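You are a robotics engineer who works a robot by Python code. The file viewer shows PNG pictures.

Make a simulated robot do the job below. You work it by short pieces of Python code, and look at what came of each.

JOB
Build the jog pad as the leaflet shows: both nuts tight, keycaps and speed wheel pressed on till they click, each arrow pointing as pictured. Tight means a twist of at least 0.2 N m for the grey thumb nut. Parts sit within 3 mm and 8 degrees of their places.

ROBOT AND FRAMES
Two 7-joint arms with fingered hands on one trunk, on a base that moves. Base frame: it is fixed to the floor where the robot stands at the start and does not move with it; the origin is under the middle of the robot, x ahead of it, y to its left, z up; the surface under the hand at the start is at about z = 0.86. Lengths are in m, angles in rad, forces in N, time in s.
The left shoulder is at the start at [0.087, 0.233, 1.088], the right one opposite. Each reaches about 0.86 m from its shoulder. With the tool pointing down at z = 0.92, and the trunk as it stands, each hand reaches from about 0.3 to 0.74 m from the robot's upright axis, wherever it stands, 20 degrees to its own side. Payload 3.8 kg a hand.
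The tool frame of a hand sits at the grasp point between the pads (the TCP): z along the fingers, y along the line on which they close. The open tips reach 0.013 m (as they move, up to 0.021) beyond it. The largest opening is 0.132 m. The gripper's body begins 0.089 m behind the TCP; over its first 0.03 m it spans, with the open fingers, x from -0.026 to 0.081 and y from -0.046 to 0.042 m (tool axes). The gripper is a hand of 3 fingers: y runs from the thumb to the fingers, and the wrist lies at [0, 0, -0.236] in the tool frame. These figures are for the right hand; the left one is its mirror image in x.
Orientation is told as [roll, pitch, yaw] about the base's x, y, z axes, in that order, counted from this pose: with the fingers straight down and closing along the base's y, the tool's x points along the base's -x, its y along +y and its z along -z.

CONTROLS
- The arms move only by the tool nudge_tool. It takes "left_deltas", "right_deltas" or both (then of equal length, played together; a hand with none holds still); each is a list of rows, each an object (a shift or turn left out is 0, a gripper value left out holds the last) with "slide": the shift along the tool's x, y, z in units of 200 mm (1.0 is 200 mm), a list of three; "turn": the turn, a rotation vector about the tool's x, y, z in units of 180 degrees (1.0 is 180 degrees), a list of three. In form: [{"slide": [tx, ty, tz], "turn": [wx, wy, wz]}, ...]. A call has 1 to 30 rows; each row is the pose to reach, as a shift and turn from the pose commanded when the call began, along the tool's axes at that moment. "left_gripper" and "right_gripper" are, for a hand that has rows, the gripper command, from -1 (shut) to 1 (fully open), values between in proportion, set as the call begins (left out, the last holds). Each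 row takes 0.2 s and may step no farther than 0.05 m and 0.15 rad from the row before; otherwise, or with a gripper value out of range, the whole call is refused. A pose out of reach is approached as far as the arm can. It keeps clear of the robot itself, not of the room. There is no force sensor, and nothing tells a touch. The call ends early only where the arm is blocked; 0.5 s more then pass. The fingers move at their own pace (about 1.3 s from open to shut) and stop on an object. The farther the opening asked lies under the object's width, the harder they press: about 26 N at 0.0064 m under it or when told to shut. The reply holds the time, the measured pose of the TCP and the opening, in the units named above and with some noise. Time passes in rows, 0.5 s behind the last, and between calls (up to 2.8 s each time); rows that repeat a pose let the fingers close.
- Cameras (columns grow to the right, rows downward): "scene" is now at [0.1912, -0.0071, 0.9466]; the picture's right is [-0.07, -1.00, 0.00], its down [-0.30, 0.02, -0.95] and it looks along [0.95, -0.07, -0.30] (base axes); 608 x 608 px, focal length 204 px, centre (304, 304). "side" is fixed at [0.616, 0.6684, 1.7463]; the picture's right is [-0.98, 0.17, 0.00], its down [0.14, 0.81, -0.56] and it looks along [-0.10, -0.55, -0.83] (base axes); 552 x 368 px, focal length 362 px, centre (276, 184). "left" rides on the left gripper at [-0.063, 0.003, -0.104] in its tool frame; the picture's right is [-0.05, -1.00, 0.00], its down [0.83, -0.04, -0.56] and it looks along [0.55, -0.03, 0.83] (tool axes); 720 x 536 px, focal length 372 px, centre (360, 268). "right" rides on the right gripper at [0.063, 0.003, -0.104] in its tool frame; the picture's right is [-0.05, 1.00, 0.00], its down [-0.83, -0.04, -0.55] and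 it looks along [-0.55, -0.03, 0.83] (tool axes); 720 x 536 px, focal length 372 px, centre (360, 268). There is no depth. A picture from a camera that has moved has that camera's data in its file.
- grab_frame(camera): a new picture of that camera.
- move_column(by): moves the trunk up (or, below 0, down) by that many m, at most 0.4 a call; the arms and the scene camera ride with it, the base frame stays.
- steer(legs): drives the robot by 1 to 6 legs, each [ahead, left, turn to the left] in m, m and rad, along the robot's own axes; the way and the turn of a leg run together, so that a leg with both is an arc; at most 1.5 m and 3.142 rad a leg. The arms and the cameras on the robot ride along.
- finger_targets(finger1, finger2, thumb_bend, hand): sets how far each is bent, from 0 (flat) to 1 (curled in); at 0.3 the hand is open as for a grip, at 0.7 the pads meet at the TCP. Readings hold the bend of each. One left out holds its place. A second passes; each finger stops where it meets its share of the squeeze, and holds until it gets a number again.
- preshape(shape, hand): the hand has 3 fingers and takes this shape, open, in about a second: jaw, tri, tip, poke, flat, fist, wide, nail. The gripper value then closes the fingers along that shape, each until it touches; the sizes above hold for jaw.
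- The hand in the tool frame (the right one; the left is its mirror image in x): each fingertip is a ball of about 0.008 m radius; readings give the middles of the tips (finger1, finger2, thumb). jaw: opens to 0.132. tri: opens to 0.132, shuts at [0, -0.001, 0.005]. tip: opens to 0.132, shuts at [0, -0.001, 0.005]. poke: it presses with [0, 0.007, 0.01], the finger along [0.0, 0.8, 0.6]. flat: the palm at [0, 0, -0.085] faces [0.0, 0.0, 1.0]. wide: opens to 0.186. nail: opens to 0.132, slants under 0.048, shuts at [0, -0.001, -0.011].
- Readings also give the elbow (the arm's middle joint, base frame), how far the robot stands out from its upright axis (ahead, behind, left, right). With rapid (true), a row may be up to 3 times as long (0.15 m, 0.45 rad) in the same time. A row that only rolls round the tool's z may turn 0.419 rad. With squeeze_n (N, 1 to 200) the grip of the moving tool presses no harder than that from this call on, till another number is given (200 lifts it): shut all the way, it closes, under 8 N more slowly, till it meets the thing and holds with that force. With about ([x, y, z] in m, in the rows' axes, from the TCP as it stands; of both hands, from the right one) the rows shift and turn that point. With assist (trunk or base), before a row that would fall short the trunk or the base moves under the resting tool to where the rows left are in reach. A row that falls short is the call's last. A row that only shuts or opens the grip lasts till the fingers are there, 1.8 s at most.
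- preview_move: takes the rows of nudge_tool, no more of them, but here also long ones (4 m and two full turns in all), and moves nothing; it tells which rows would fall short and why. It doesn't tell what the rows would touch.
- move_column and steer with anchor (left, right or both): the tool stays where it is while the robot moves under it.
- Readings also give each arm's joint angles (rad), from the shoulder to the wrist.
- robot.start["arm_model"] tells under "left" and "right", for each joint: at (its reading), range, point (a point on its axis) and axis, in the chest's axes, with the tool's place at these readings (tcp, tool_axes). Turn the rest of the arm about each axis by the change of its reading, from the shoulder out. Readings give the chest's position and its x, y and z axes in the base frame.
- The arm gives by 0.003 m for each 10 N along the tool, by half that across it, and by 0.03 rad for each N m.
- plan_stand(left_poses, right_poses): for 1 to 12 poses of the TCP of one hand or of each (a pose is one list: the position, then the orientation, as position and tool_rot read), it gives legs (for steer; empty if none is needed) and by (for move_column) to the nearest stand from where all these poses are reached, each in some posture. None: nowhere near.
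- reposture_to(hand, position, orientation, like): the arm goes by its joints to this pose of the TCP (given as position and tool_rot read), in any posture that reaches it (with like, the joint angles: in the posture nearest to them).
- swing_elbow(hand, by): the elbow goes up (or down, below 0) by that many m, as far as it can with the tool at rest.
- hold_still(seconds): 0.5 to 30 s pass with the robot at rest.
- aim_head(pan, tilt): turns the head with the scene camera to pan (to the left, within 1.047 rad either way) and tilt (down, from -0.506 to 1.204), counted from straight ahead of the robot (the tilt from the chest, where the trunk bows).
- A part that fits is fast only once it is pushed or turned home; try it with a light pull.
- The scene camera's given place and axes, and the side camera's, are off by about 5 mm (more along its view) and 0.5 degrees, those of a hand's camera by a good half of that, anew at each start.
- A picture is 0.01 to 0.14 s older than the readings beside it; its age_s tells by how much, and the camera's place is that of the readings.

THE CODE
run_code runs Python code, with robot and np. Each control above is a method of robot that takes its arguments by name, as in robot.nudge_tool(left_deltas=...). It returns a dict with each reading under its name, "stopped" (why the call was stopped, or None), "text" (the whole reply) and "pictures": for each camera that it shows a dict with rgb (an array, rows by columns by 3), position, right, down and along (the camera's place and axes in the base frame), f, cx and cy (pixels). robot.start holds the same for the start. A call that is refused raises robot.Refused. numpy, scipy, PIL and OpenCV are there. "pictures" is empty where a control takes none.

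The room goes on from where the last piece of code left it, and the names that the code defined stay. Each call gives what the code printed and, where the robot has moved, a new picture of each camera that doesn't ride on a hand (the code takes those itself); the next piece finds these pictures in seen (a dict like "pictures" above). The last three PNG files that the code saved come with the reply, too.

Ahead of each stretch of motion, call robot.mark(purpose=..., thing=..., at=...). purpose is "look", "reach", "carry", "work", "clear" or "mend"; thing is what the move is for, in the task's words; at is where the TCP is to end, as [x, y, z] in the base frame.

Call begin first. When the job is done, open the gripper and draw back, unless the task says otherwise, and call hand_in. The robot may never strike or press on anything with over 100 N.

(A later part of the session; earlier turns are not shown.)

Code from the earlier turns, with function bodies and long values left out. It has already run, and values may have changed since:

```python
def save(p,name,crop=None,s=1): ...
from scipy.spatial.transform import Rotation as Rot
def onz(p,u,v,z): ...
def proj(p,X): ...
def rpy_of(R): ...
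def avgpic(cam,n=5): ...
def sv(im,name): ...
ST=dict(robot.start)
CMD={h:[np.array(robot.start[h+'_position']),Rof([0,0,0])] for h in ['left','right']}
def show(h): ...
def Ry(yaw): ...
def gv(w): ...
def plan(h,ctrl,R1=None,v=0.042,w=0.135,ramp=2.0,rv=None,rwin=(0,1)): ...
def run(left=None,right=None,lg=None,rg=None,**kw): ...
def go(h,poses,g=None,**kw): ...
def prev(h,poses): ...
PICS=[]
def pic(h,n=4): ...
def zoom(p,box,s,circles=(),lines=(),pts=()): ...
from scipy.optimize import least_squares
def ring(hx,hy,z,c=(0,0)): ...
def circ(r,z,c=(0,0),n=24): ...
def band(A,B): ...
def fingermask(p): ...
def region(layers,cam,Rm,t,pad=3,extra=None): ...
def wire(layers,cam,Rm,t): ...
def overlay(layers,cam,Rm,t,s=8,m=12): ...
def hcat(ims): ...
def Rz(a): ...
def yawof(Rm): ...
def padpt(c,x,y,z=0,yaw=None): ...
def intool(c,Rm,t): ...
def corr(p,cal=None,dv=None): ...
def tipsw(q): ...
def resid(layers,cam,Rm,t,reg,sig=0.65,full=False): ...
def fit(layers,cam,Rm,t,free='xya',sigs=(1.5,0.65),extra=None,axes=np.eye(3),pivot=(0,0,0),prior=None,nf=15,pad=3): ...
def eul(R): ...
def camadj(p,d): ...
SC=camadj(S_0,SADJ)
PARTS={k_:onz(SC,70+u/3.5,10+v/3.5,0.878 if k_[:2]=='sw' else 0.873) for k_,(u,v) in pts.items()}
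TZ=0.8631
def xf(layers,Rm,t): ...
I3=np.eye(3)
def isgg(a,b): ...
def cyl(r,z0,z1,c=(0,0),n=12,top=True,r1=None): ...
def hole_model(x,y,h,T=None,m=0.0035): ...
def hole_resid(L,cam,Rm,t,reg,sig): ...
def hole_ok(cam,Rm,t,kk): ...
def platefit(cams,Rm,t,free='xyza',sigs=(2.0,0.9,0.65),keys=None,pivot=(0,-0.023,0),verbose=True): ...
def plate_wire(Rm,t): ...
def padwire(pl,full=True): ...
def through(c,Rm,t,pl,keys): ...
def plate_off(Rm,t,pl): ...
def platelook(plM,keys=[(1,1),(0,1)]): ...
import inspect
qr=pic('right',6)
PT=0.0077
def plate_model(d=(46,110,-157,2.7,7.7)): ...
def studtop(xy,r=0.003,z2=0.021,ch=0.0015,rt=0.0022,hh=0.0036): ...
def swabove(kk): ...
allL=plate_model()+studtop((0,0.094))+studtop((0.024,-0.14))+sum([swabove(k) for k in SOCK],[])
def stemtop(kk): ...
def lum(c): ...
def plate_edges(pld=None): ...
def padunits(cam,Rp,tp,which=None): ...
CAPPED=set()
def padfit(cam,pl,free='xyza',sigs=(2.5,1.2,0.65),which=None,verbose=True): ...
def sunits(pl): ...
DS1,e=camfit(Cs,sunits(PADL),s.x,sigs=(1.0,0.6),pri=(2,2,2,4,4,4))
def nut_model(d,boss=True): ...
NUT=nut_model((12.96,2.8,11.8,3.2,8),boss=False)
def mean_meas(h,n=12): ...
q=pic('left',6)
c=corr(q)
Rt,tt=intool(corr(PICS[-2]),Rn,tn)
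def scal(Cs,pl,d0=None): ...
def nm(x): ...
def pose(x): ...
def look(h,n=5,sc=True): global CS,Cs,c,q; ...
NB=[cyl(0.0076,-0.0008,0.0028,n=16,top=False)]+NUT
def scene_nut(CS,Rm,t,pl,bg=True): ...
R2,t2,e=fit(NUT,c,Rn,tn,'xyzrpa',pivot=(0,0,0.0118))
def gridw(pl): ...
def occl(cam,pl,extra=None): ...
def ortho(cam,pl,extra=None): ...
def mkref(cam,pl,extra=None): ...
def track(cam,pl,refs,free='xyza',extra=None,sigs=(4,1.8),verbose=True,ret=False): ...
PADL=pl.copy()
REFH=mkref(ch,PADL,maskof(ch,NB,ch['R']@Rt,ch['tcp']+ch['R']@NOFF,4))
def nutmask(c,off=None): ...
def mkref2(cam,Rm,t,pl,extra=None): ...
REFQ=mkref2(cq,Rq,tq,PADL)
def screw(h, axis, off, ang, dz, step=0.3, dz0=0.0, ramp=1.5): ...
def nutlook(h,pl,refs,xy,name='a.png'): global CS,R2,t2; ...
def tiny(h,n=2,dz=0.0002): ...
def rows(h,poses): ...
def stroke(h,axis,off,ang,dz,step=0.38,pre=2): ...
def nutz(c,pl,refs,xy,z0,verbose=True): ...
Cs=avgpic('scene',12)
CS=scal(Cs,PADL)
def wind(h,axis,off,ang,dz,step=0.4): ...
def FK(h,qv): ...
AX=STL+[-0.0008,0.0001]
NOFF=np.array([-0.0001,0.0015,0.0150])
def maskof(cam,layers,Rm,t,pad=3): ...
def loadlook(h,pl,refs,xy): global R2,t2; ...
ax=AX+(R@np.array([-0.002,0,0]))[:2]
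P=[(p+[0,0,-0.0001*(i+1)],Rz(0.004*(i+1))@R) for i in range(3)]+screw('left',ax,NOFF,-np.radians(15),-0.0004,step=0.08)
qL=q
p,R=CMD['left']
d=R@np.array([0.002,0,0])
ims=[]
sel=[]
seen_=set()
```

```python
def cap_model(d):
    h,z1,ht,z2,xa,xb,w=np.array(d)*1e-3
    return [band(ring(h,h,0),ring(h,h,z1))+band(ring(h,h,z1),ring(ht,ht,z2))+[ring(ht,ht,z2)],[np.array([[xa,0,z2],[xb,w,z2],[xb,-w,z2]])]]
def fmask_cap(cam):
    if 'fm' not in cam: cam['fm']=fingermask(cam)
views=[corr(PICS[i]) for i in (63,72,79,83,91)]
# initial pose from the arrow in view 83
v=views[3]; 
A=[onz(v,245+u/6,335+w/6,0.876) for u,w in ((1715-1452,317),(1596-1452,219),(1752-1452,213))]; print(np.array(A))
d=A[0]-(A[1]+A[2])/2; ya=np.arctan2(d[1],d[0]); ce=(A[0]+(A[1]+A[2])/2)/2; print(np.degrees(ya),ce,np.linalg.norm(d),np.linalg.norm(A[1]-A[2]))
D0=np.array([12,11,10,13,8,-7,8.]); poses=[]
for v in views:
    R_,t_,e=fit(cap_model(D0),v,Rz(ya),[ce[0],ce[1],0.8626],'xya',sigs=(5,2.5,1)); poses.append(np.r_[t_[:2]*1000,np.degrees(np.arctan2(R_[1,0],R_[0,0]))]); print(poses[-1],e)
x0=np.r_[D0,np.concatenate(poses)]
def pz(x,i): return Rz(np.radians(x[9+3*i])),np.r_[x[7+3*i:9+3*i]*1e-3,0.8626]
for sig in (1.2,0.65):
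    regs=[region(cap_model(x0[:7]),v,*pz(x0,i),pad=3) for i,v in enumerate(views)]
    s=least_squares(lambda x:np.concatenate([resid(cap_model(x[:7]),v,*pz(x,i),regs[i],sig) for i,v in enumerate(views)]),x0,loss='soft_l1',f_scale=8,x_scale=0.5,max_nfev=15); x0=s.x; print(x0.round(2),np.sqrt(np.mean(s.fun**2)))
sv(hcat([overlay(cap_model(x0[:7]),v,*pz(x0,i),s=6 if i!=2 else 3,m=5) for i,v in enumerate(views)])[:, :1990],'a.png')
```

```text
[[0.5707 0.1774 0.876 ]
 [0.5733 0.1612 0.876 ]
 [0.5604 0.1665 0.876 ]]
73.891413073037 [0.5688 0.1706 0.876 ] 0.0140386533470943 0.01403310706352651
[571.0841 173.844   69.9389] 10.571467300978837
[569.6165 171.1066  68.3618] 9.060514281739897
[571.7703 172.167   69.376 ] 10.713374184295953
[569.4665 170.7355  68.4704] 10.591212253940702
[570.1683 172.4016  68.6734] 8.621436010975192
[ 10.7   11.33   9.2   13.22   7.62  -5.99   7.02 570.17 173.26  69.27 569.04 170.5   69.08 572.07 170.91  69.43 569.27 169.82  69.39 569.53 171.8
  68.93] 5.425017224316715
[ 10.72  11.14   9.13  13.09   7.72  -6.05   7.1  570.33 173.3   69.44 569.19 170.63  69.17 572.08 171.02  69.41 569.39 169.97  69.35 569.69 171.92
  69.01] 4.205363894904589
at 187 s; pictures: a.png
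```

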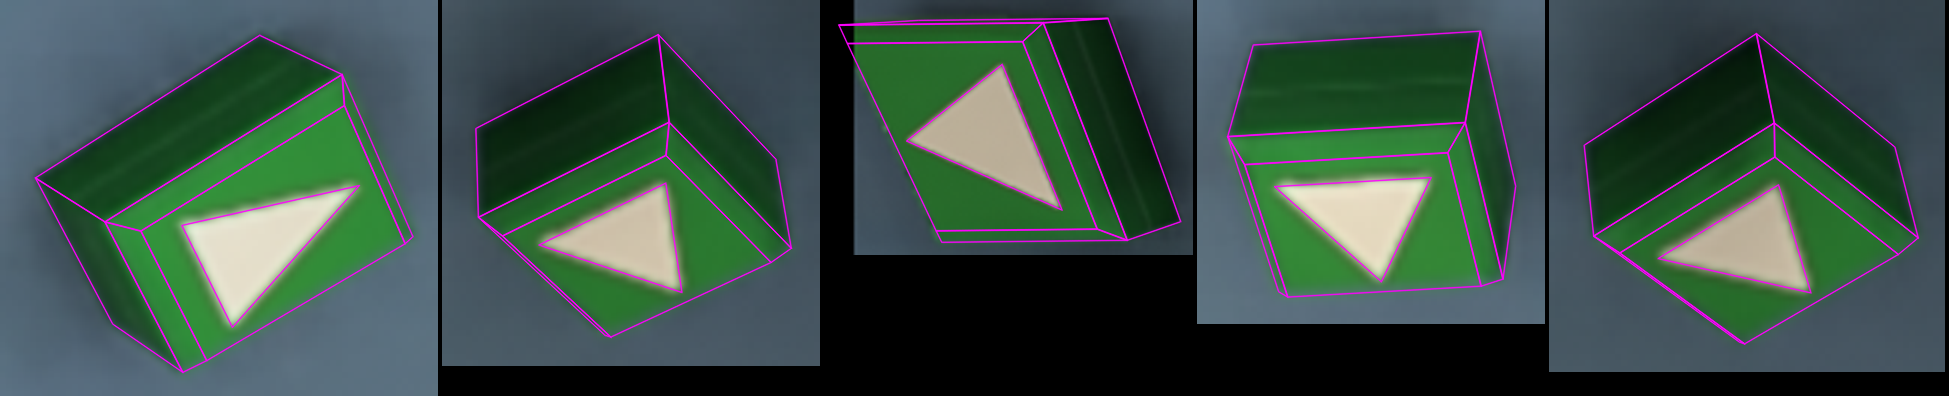

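```python
CAPD=(10.75,11.1,9.15,13.1,7.72,-6.05,7.1); CAPM=cap_model(CAPD); TZL=0.8626
Cd=avgpic('side',12); SCn=dict(SC); SCn['rgb']=Cd['rgb']; SCn['fm']=np.zeros(Cd['rgb'].shape[:2],bool)
print(PARTS)
CP={}
est={'bR':(0.517,-0.258),'bl':(0.604,0.424),'g1':(0.572,0.173),'g2':(0.381,0.229),'y1':(0.551,0.339),'y2':(0.5245,0.416),'r1':(0.476,0.473),'r2':(0.532,0.484)}
def region0(layers,cam,Rm,t,pad=3): return region(layers,cam,Rm,t,pad)
ims=[]
for k,xy in est.items():
    t=np.r_[xy,TZ]; reg=region([cyl(0.016,0,0.013)],SCn,I3,t,pad=2); sc=[]
    for a in range(0,360,15):
        s=least_squares(lambda x:resid(CAPM,SCn,Rz(np.radians(a+x[2]*5)),t+np.r_[x[:2]*1e-3,0],reg,0.7),np.zeros(3),max_nfev=8,x_scale=1.0)
        sc.append((np.sqrt(np.mean(s.fun**2)),(a+s.x[2]*5+180)%360-180,t[:2]+s.x[:2]*1e-3))
    sc.sort(key=lambda x:x[0]); b=sc[0]; alt=[x for x in sc if abs((x[1]-b[1]+180)%360-180)>30][0]
    CP[k]=np.r_[b[2],np.radians(b[1])]; print(k,b[2],round(b[1],1),round(b[0],1),'alt',round(alt[1]),round(alt[0],1))
    uv=proj(SCn,t); ims.append(zoom(SCn,(uv[0]-10,uv[1]-11,uv[0]+10,uv[1]+9),12,lines=wire(CAPM[1:],SCn,Rz(CP[k][2]),np.r_[b[2],TZ])))
sv(hcat(ims),'a.png')
```

```text
{'sw1': array([0.8585, 0.0791, 0.878 ]), 'sw2': array([0.8753, 0.1474, 0.878 ]), 'sw3': array([0.8318, 0.2831, 0.878 ]), 'sw4': array([0.8168, 0.3423, 0.878 ]), 'sw5': array([0.6366, 0.2375, 0.878 ]), 'sw6': array([0.5363, 0.2332, 0.878 ]), 'sw7': array([ 0.4456, -0.2915,  0.878 ]), 'nutR': array([ 0.5741, -0.3027,  0.873 ]), 'blueR': array([ 0.517 , -0.2583,  0.873 ]), 'g1': array([0.5718, 0.1728, 0.873 ]), 'g2': array([0.3808, 0.2289, 0.873 ]), 'y1': array([0.5511, 0.339 , 0.873 ]), 'y2': array([0.5245, 0.4164, 0.873 ]), 'bl': array([0.6041, 0.4237, 0.873 ]), 'wheel': array([0.6823, 0.424 , 0.873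 ]), 'r1': array([0.476 , 0.4729, 0.873 ]), 'r2': array([0.5319, 0.4839, 0.873 ]), 'studL': array([0.4892, 0.0828, 0.873 ]), 'studR': array([ 0.4711, -0.1589,  0.873 ]), 's00': array([0.5047, 0.0472, 0.873 ]), 's10': array([0.4645, 0.0549, 0.873 ]), 's03': array([ 0.4841, -0.0681,  0.873 ]), 'plate a': array([0.7055, 0.0703, 0.873 ]), 'plate b': array([0.6125, 0.087 , 0.873 ]), 'plate c': array([ 0.5644, -0.1821,  0.873 ]), 'plate d': array([ 0.6589, -0.2002,  0.873 ]), 'edge1': array([0.4069, 0.5578, 0.873 ]), 'edge2': array([ 0.2149, -0.51  ,  0.873 ]), 'edge3': array([1.0327, 0.4448, 0.873 ])}
bR [ 0.5162 -0.2585] 52.8 8.8 alt 161 11.7
bl [0.6041 0.4237] -10.4 7.8 alt -127 10.7
g1 [0.5724 0.1732] 69.0 6.0 alt -46 9.0
g2 [0.3731 0.2243] 36.5 7.8 alt 126 7.8
y1 [0.5521 0.3399] 34.0 9.3 alt 125 14.2
y2 [0.5242 0.417 ] -126.5 10.4 alt 143 14.7
r1 [0.4754 0.4734] -71.0 8.0 alt 48 11.3
r2 [0.5312 0.485 ] -95.8 10.0 alt 150 13.1
at 187 s; pictures: a.png
```

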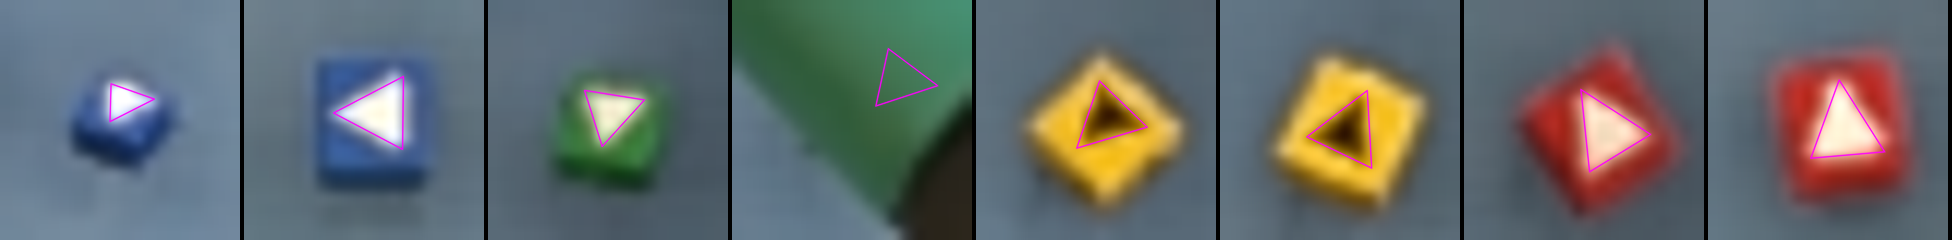

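```python
def capfind(cam,xy,z=None,angs=range(0,360,30),sigs=(4,2,0.7)):
    z=TZL if z is None else z; out=[]
    for a in angs:
        R_,t_,e=fit(CAPM,cam,Rz(np.radians(a)),np.r_[xy[:2],z],'xya',sigs=sigs,nf=8); out.append((e,R_,t_))
    out.sort(key=lambda x:x[0]); return out[0][1],out[0][2],out[0][0],[round(o[0],1) for o in out[1:4]]
v=corr(PICS[83]); R_,t_,e,o=capfind(v,(0.379,0.226)); print('g2',t_,eul(R_),e,o); CP['g2']=np.array([0.3808,0.2289,np.radians(eul(R_)[2])]); im1=overlay(CAPM,v,R_,t_,s=6)
cr=corr(qr); R_,t_,e,o=capfind(cr,CP['bR'],TZ,angs=(53,143,-37,-127)); print('bR',t_,eul(R_),e,o); im2=overlay(CAPM,cr,R_,t_,s=6)
X=onz(cr,611,164.5,0.8755); best=min([fit(NUT,cr,Rz(np.radians(a)),np.r_[X[:2],TZ+0.001],'xya') for a in (0,10,20)],key=lambda x:x[2]); RnR,tnR,e=best; print('nutR',tnR,eul(RnR),e)
sv(hcat([im1,im2,overlay(NUT,cr,RnR,tnR,s=8)]),'a.png')
ph=(eul(RnR)[2]+15)%30; yaw=ph+30*round((65-ph)/30); print(yaw)
R1=Ry(np.radians(yaw)); pgR=np.r_[tnR[:2],0.8790]-R1@np.array([0,0.0015,0])
PR=plan('right',[CMD['right'][0]+[0.06,0.01,0],pgR+[0,0,0.09],pgR+[0,0,0.04],pgR],R1,v=0.03,w=0.14,rwin=(0,0.88))
p=CMD['left'][0]; yl=CP['r1'][2]+np.pi/2; RL=Ry(yl); hv=np.r_[CP['r1'][:2],0.925]
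rv=np.array([0,0,(yl-np.radians(yawof(CMD['left'][1])+180))%(2*np.pi)]); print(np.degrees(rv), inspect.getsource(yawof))
PL=plan('left',[p+[0,0,0.07],p+[0,0.03,0.10],hv+[0,-0.05,0.06],hv],rv=rv,v=0.035,w=0.14)
print(len(PR),len(PL)); print(prev('right',PR)); print(prev('left',PL)); print(rpy_of(PL[-1][1]),yl)
```

```text
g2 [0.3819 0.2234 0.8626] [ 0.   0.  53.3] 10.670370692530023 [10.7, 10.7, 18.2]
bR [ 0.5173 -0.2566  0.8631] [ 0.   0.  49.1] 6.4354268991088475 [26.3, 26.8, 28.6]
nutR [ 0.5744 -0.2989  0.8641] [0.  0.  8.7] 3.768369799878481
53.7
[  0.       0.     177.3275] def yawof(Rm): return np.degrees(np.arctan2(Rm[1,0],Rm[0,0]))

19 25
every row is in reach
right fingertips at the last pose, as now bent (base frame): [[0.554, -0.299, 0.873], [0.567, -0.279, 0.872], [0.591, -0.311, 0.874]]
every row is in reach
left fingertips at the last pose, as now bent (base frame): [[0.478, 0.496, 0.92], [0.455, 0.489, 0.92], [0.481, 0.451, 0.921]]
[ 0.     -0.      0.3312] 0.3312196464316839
at 187 s; pictures: scene, side, a.png
```

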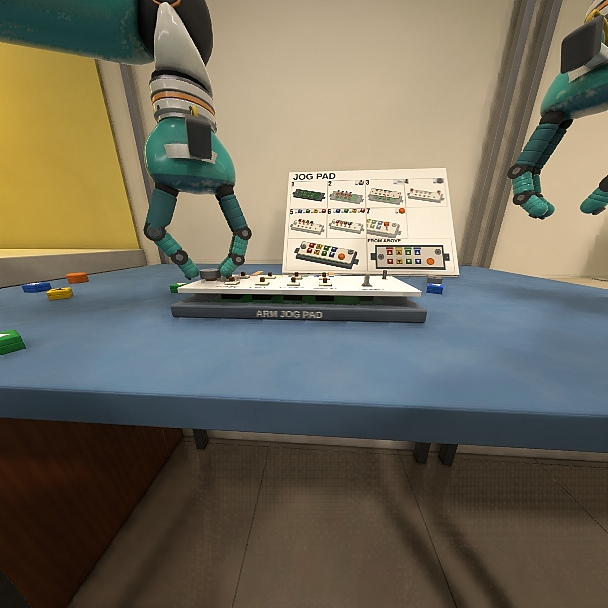

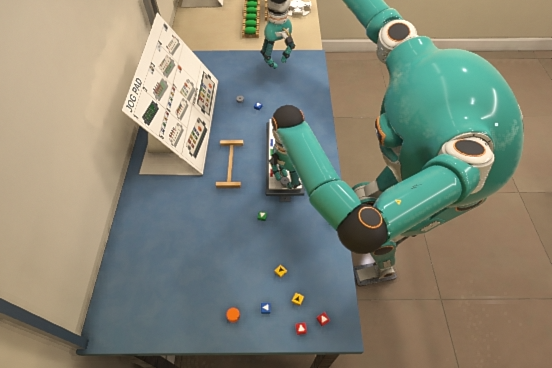

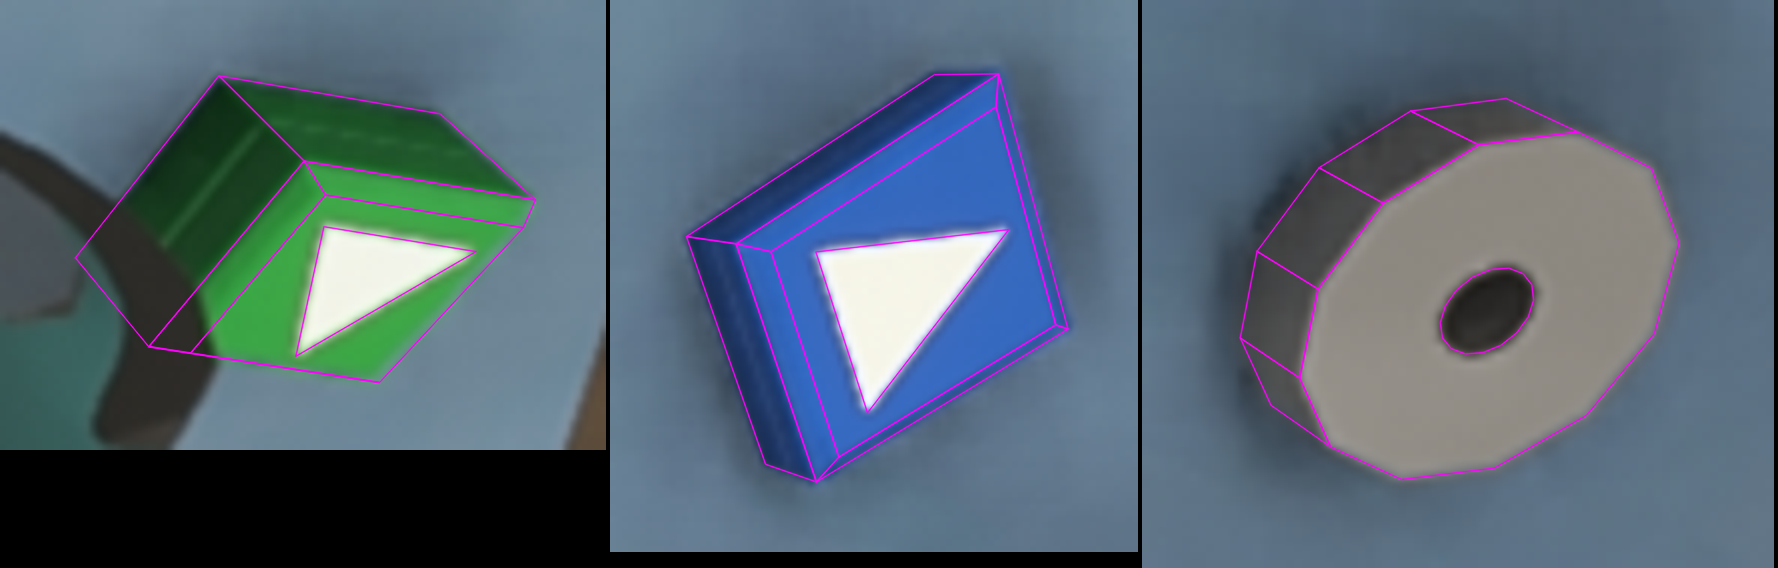

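```python
PR=plan('right',[CMD['right'][0]+[0.06,0.01,0],pgR+[0,0,0.09],pgR+[0,0,0.04],pgR],R1,v=0.016,w=0.115,rwin=(0,0.88)); print(len(PR))
robot.mark(purpose='reach',thing='grey thumb nut (right); left hand to red keycap',at=pgR.tolist())
run(left=PL,right=PR,lg=gv(0.034),rg=gv(0.035)); show('left'); show('right')
qcap=pic('left',5); look('right')
R2,t2,e=fit(NUT,c,RnR,tnR,'xya',sigs=(4,2,0.65)); print(t2,eul(R2),e,intool(c,R2,t2)[1])
R3,t3,e=fit(NUT,c,R2,t2,'xyza',sigs=(0.65,)); print(t3,eul(R3),e,intool(c,R3,t3)[1])
uv=proj(CS,t2)
sv(hcat([zoom(c,(240,170,480,350),4,lines=wire(NUT,c,R2,t2)),zoom(CS,(uv[0]-35,uv[1]-35,uv[0]+35,uv[1]+20),13,circles=[(x,0.008) for x in tipsw(q)])]),'a.png'); save(qcap,'b.png')
```

```text
23
t 192.1 left [0.4722 0.4734 0.9252] [-0.003  0.     0.336] err mm [-3.2  0.   0.2] rot err [-0.0028 -0.001   0.0048] w 0.0356 bend [0.6, 0.6, 0.59] tips [[-12.1, 25.7, 4.7], [12.0, 25.9, 4.4], [-0.3, -25.6, 4.6]] q [1.876, 1.918, -1.393, 1.805, -1.295, 1.515, -0.878]
t 192.1 right [ 0.5755 -0.2987  0.8775] [0.002 0.006 0.937] err mm [-0.1  1.  -1.5] rot err [-0.0037  0.0052 -0.0002] w 0.0338 bend [0.6, 0.6, 0.6] tips [[12.4, 25.2, 5.0], [-12.0, 24.9, 5.9], [0.4, -25.8, 4.3]] q [1.707, 1.239, -1.042, 1.527, 1.587, -1.67, -1.864]
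[ 0.5755 -0.2989  0.8641] [0.  0.  8.6] 4.003649084906416 [-0.0006  0.0006  0.0149]
[ 0.5752 -0.2992  0.8649] [0.  0.  8.7] 3.79853204748398 [-0.0002  0.0006  0.0141]
at 192 s; pictures: scene, side, a.png, b.png
```

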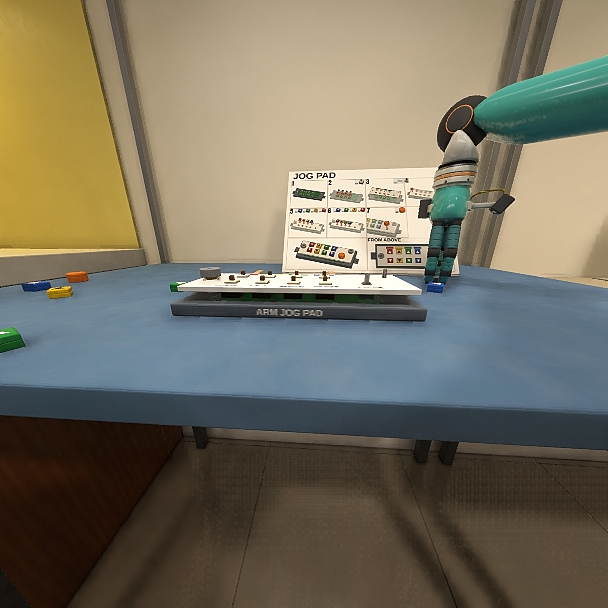

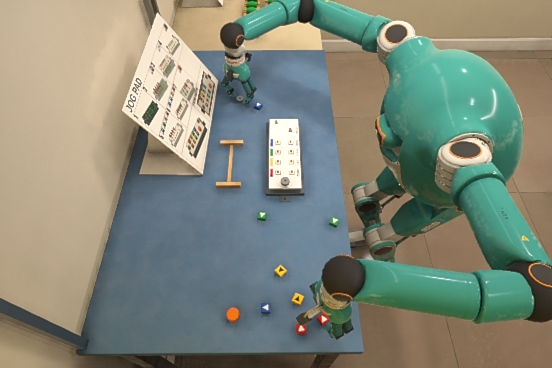

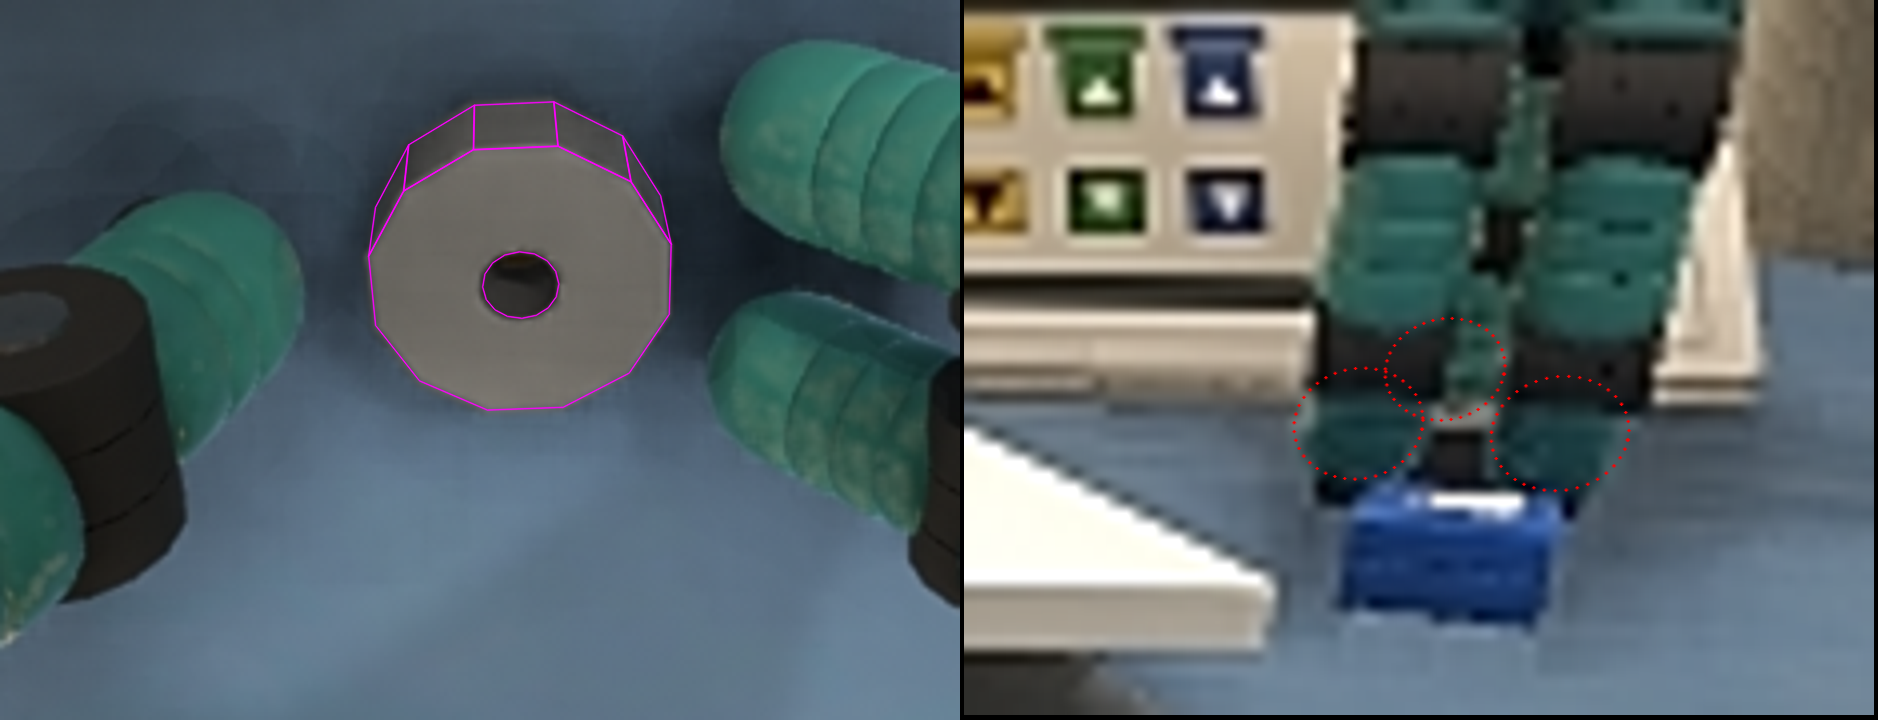

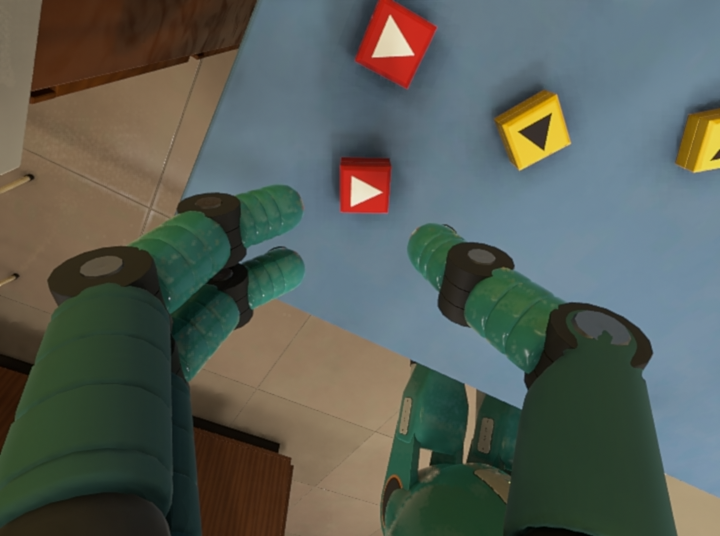

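```python
p,R=CMD['right']; d=R@np.array([-0.0003,-0.0008,0.0013])
go('right',[(p+d*f,R) for f in (0.5,0.8,0.9,1.0)],g=gv(0.014),squeeze_n=14); show('right')
look('right',sc=False)
R3,t3,e=fit(NUT,c,R3,t3,'xyzrpa',pivot=(0,0,0.0118)); print(t3,eul(R3),e,intool(c,R3,t3)[1]); RtL=Rt.copy(); Rt,tt=intool(c,R3,t3)
ok=abs(ST['right_gripper_width']-0.0185)<0.003
stR=padpt(PADL[:3],0.024,-0.14,0,PADL[3]); print(stR,ok)
R1=Ry(np.radians(150)); p,R=CMD['right']; NOFF=np.array([0,0.0016,0.0155])
tgt=np.array([stR[0],stR[1],0.936])-R1@NOFF
P=plan('right',[p+[0,0,0.06],p+[-0.01,0.02,0.09],tgt+[0.02,-0.03,0.015],tgt],R1,v=0.03,w=0.14,rwin=(0.05,1)); print(len(P),prev('right',P))
```

```text
t 193.8 right [ 0.576  -0.3012  0.8768] [0.002 0.006 0.937] err mm [-0.4 -1.2 -0.9] rot err [-0.0037  0.0052 -0.0002] w 0.0165 bend [0.66, 0.65, 0.65] tips [[12.2, 14.5, 5.2], [-11.6, 16.5, 5.9], [0.0, -16.2, 3.9]] q [1.705, 1.239, -1.044, 1.524, 1.585, -1.669, -1.868]
[ 0.5753 -0.2977  0.8656] [ 2.4 -1.2  7.5] 4.115008643206112 [-0.0011  0.0022  0.0121]
[ 0.4762 -0.1404  0.8841] True
15 every row is in reach
right fingertips at the last pose, as now bent (base frame): [[0.48, -0.158, 0.946], [0.458, -0.147, 0.946], [0.485, -0.125, 0.946]]
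at 194 s; pictures: scene, side
```

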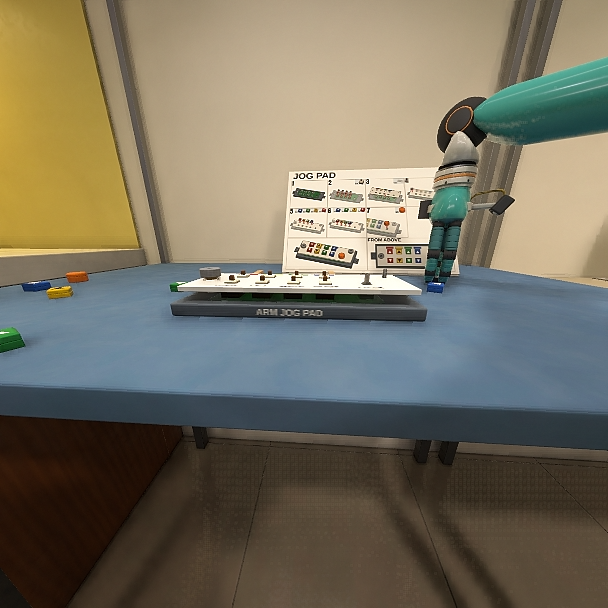

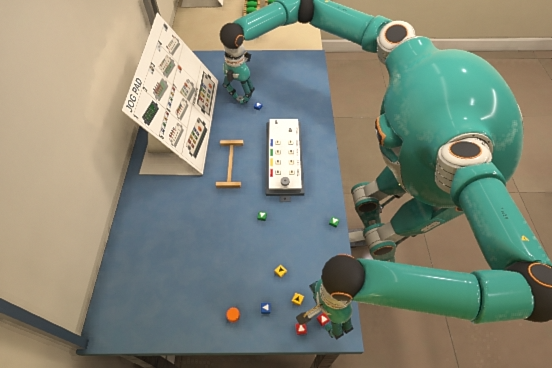

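```python
R1=Ry(np.radians(145)); tgt=np.array([stR[0],stR[1],0.936])-R1@NOFF
P=plan('right',[p+[0,0,0.06],p+[-0.01,0.02,0.09],tgt+[0.02,-0.03,0.015],tgt],R1,v=0.03,w=0.14,rwin=(0.05,1))
robot.mark(purpose='carry',thing='grey thumb nut (right)',at=(tgt-[0,0,0.035]).tolist())
go('right',P); show('right'); look('right',6)
R2,t2,e=fit(NUT,c,c['R']@Rt,c['tcp']+c['R']@tt,'xyzrpa',pivot=(0,0,0.0118)); print(t2,eul(R2),e,intool(c,R2,t2)[1])
sv(zoom(c,(150,20,560,380),3,lines=wire(NUT,c,R2,t2)+wire(allL,c,Rz(PADL[3]),PADL[:3])),'a.png')
sv(zoom(CS,(330,210,440,300),10,lines=wire(NUT,CS,R2,t2)+wire(allL,CS,Rz(PADL[3]),PADL[:3])),'b.png')
```

```text
t 196.9 right [ 0.4773 -0.1381  0.9499] [0.003 0.001 2.528] err mm [ 0.2  1.  -1.6] rot err [-0.003   0.0009 -0.0027] w 0.0177 bend [0.66, 0.65, 0.65] tips [[12.2, 14.5, 5.2], [-11.6, 16.5, 5.9], [-0.1, -16.3, 3.4]] q [1.901, 1.08, -1.012, 1.918, 1.744, -1.792, -2.843]
[ 0.4756 -0.1407  0.9401] [-0.4  0.5 97.4] 19.18993734758143 [-0.0004  0.0022  0.0114]
at 197 s; pictures: scene, side, a.png, b.png
```

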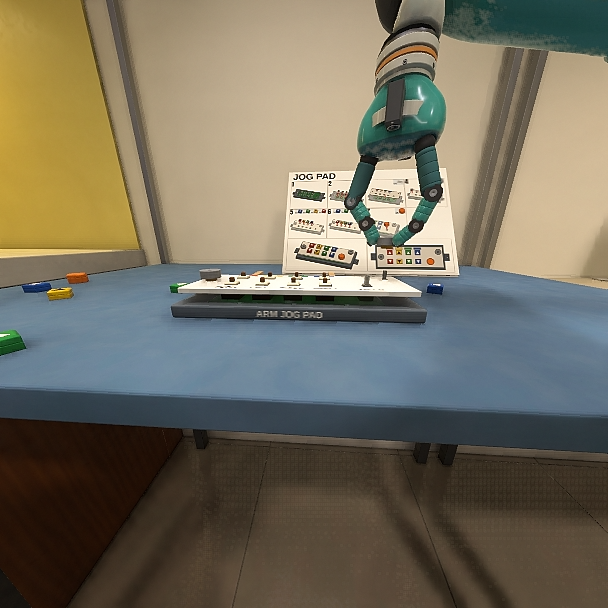

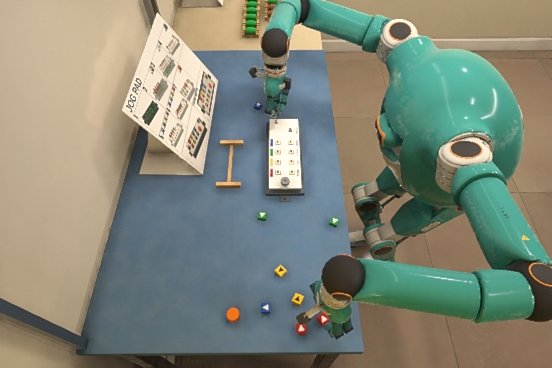

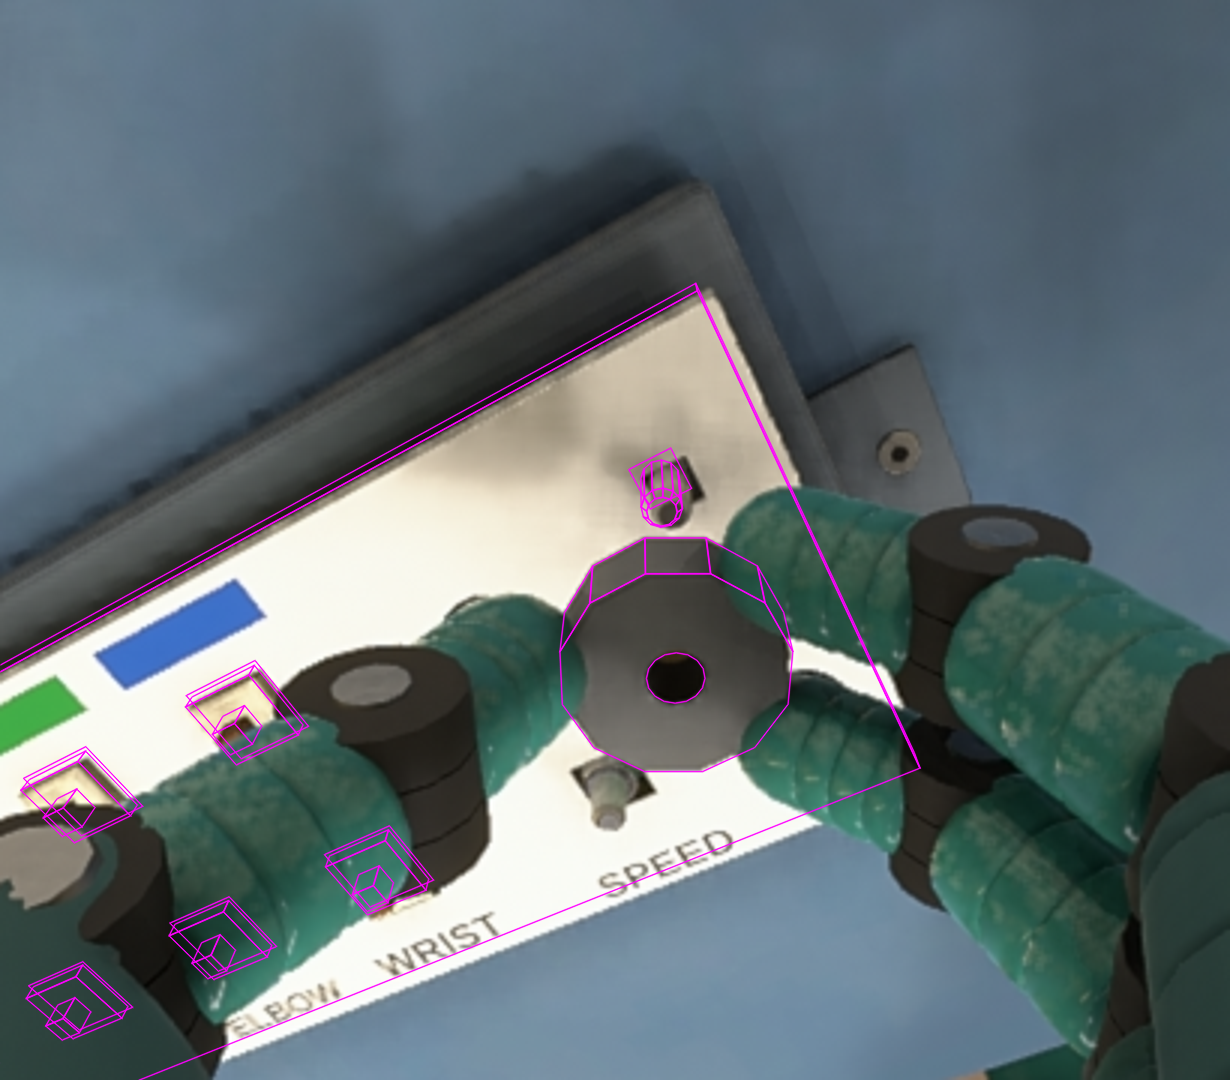

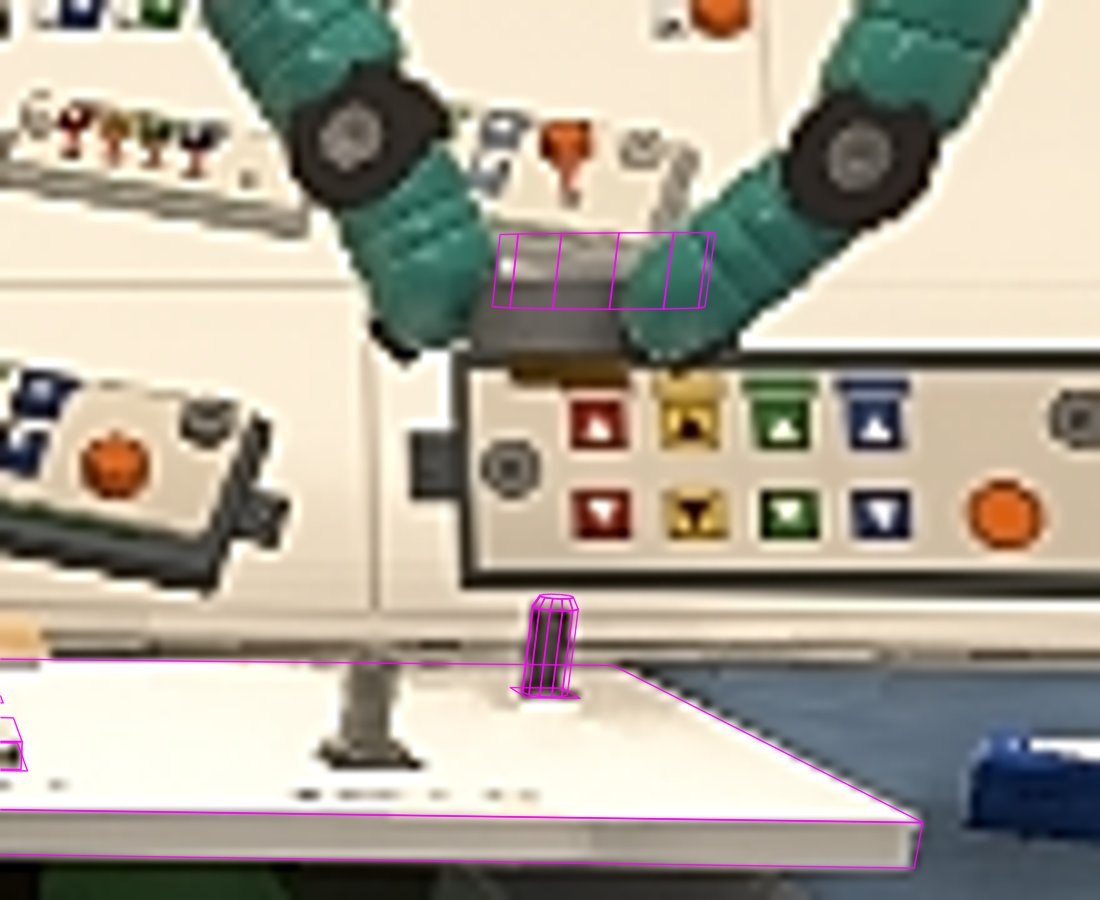

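```python
em=maskof(c,NB,R2,t2,5)
pl0=PADL+np.array([-0.0015,-0.001,0.003,0])
plR=track(c,pl0,[REFH,REFQ],extra=em,sigs=(7,3,1.8)); plR=track(c,plR,[REFH,REFQ],extra=em); track(c,plR,[REFH,REFQ],'xyzrpa',extra=em)
def tocam(C,plA,plB):
    # re-express a camera known relative to pad pose plA in the frame where the pad is at plB
    D=Rz(plB[3]-plA[3]); C2=dict(C); C2['position']=plB[:3]+D@(np.array(C['position'])-plA[:3])
    for a in ('right','down','along'): C2[a]=D@np.array(C[a])
    return C2
CS0=scal(Cs,PADL); CS=tocam(CS0,PADL,plR); CS['fm']=fingermask(CS)
c['fm']=fingermask(c)|em
for z2 in (0.019,0.020,0.021):
    L=studtop((0.024,-0.14),z2=z2)
    Ls=L[1:]
    hole=xf(L[:1],Rz(plR[3]),plR[:3]); reg=region(L,c,Rz(plR[3]),plR[:3],pad=3)
    s=least_squares(lambda x:resid(xf(L[:1],I3,np.r_[x[2:4]*1e-3,0])+xf(Ls,I3,np.r_[x[:2]*1e-3,0]),c,Rz(plR[3]),plR[:3],reg,0.65),np.zeros(4),loss='soft_l1',f_scale=15,x_scale=0.5)
    print(z2,s.x.round(2),np.sqrt(np.mean(s.fun**2)).round(1),padpt(plR[:3],0.024+s.x[0]*1e-3,-0.14+s.x[1]*1e-3,0,plR[3]))
    if z2==0.020: im=zoom(c,(352,160,397,205),14,lines=wire(xf(L[:1],I3,np.r_[s.x[2:4]*1e-3,0])+xf(Ls,I3,np.r_[s.x[:2]*1e-3,0]),c,Rz(plR[3]),plR[:3]))
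c['fm']=fingermask(c)
tn=c['tcp']+c['R']@np.array([0,0.002,0.0145])
sv(hcat([im,zoom(c,(352,160,397,205),14),zoom(CS,(370,228,405,285),12,lines=wire(NB,CS,R2,tn)+wire(studtop((0.024,-0.14),z2=0.02),CS,Rz(plR[3]),plR[:3]))]),'a.png')
```

```text
track [ 475.51    0.98  888.33 -177.39] [0. 0.] 80 0.185
track [ 475.49    1.33  887.94 -176.92] [0. 0.] 80 0.196
track [ 475.49    1.86  887.3  -179.98] [ 9.6 -4.1] 88 0.189
scene [ 4.   1.3 -4.2 -1.6  2.1 -7.5] 21.4
0.019 [-0.3  -0.31  0.83  1.28] 20.1 [ 0.4741 -0.141   0.8879]
0.02 [ 0.07 -0.47  0.63  1.54] 19.6 [ 0.4745 -0.1412  0.8879]
0.021 [ 0.41 -0.6   0.59  1.6 ] 19.2 [ 0.4748 -0.1414  0.8879]
at 197 s; pictures: a.png
```

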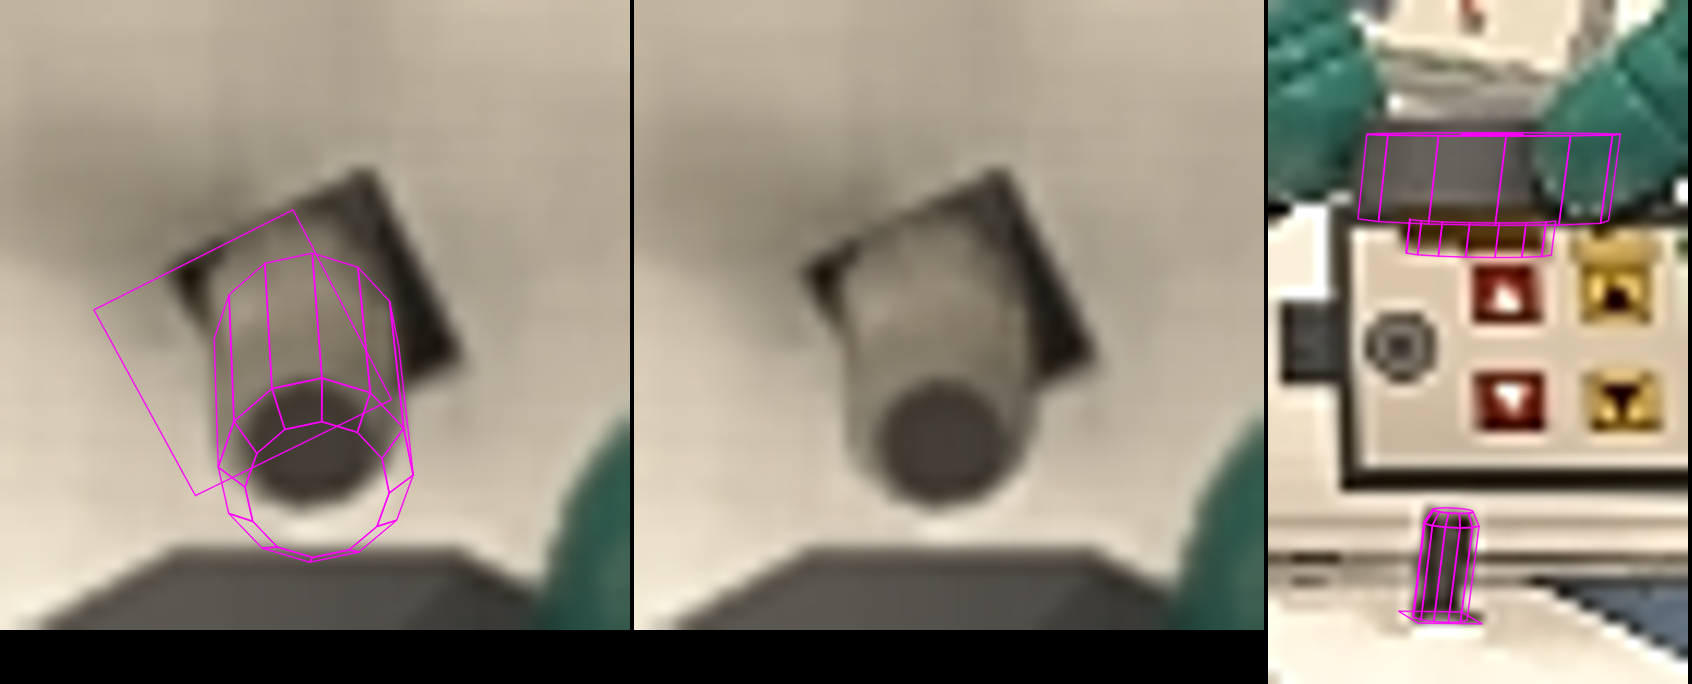

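```python
def disc(c,uv,z,r=0.0021):
    X=onz(c,*uv,z); L=[[circ(r,0,n=16)]]
    reg=region(L,c,I3,X,pad=1)
    s=least_squares(lambda x:resid([[circ(x[2]*1e-3,0,n=16)]],c,I3,X+np.r_[x[:2]*1e-3,0],reg,0.6),[0,0,r*1000],loss='soft_l1',f_scale=10,x_scale=0.3)
    return X+np.r_[s.x[:2]*1e-3,0],s.x[2]
c['fm']=fingermask(c)
for dz in (0,-0.001):
    X,r_=disc(c,(373.8,191.6),0.9079+dz)
    R4,t4,e=fit(NUT,c,R2,np.r_[t2[:2],0.9380+dz],'xya',sigs=(1.5,0.65)); print(X,round(r_,2),t4,e,'offset stud-nut mm',((X-t4)*1000).round(2),intool(c,R4,t4)[1])
X,r_=disc(c,(373.8,191.6),0.9079); R4,t4,e=fit(NUT,c,R2,np.r_[t2[:2],0.9380],'xya',sigs=(1.5,0.65))
sv(hcat([zoom(c,(325,160,425,285),7,lines=wire(NUT,c,R4,t4)+wire([[circ(0.0021,0)]],c,I3,X)),zoom(CS,(370,228,405,285),15,lines=wire(NB,CS,R4,t4)+wire([cyl(0.003,-0.012,0)],CS,I3,X))]),'a.png')
```

```text
[ 0.4757 -0.1418  0.9079] 2.02 [ 0.4747 -0.1401  0.938 ] 16.67153525326133 offset stud-nut mm [  1.01  -1.74 -30.1 ] [-0.0014  0.0022  0.0135]
[ 0.4754 -0.1416  0.9069] 2.04 [ 0.4743 -0.1399  0.937 ] 15.767629659222782 offset stud-nut mm [  1.04  -1.74 -30.1 ] [-0.0018  0.0023  0.0145]
at 197 s; pictures: a.png
```

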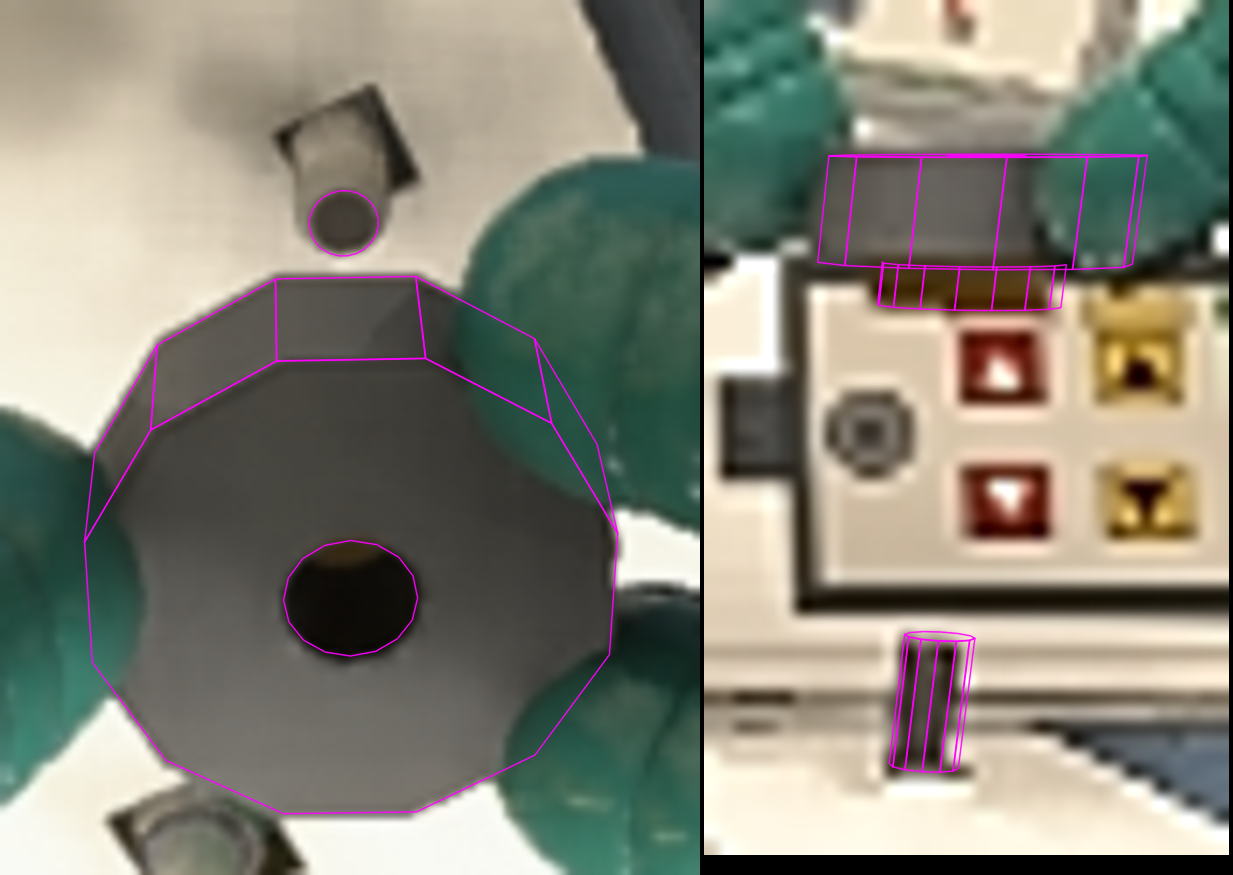

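```python
NOFF=intool(c,R4,t4)[1].copy(); Rt=c['R'].T@R4; STR=X[:2].copy(); print(NOFF,STR)
PADR=plR.copy(); PADR[:2]+=STR-padpt(plR[:3],0.024,-0.14,0,plR[3])[:2]
# a sharp reference of the right end of the plate, in the frame where the stud is at its model place
REFR=mkref(c,PADR,maskof(c,NB,R4,t4,5))
p,R=CMD['right']; tgt=np.r_[STR-(R@NOFF)[:2],p[2]-0.0335]; print(tgt-p)
P=plan('right',[np.r_[tgt[:2],p[2]-0.012],np.r_[tgt[:2],p[2]-0.022],tgt],v=0.007)
go('right',P); show('right')
def nutlookR(name='a.png'):
    global R2,t2,CS
    look('right')
    R2,t2,e=fit(NUT,c,c['R']@Rt,c['tcp']+c['R']@NOFF,'xya',sigs=(3,1.5,0.65),pivot=(0,0,0.0118)); Ri,ti=intool(c,R2,t2)
    print('cmd',c['tcp'],round(yawof(c['R'])+180,1),'nut in tool',(ti*1000).round(2),'turn in hand',np.degrees(Rot.from_matrix(Ri@Rt.T).as_rotvec()[2]).round(2),round(e,1))
    pt=track(c,PADR,[REFR],extra=maskof(c,NB,R2,t2,5),sigs=(6,3,1.8))
    if pt is not None:
        d=padpt(pt[:3],0.024,-0.14,0,pt[3])-np.r_[STR,PADR[2]]; print('hand off cmd mm',(-d*1000).round(2),'yaw mrad',round(-(pt[3]-PADR[3])*1000,1))
        t=padpt(pt[:3],0.024,-0.14,0,pt[3]); top=t2+[0,0,0.0118]; d=top-c['position']; k=((t[:2]-c['position'][:2])@d[:2])/(d[:2]@d[:2]); Xn=c['position']+k*d
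        print('nut top over plate',round((Xn[2]-pt[2]-PT)*1000,2),'side',round(np.cross(np.r_[d[:2],0]/np.linalg.norm(d[:2]),np.r_[(Xn-t)[:2],0])[2]*1000,2),'nut yaw on plate',round((eul(R2)[2]-np.degrees(pt[3]))%30,2))
    CS=camadj(Cs,DS1); 
    sv(hcat([zoom(c,(190,120,550,390),3),zoom(CS,(360,250,410,290),18)]),name)
    return pt
pt=nutlookR()
```

```text
[-0.0014  0.0022  0.0135] [ 0.4757 -0.1418]
[ 0.001  -0.0017 -0.0335]
t 198.6 right [ 0.4781 -0.1411  0.9163] [ 0.003 -0.001  2.526] err mm [-0.  -0.3 -1.7] rot err [-0.0019  0.0025 -0.0047] w 0.0177 bend [0.66, 0.65, 0.65] tips [[12.2, 14.5, 5.2], [-11.6, 16.5, 5.9], [-0.1, -16.3, 3.4]] q [1.834, 1.082, -1.031, 1.944, 1.682, -1.744, -2.847]
cmd [ 0.4781 -0.1408  0.918 ] 145.0 nut in tool [-1.77  2.2  13.5 ] turn in hand 0.85 8.3
track [ 476.06    0.63  887.67 -172.81] [0. 0.] 69 0.089
hand off cmd mm [ 0.09 -0.4   0.27] yaw mrad -4.1
nut top over plate 21.02 side 0.26 nut yaw on plate 17.5
at 199 s; pictures: scene, side, a.png
```

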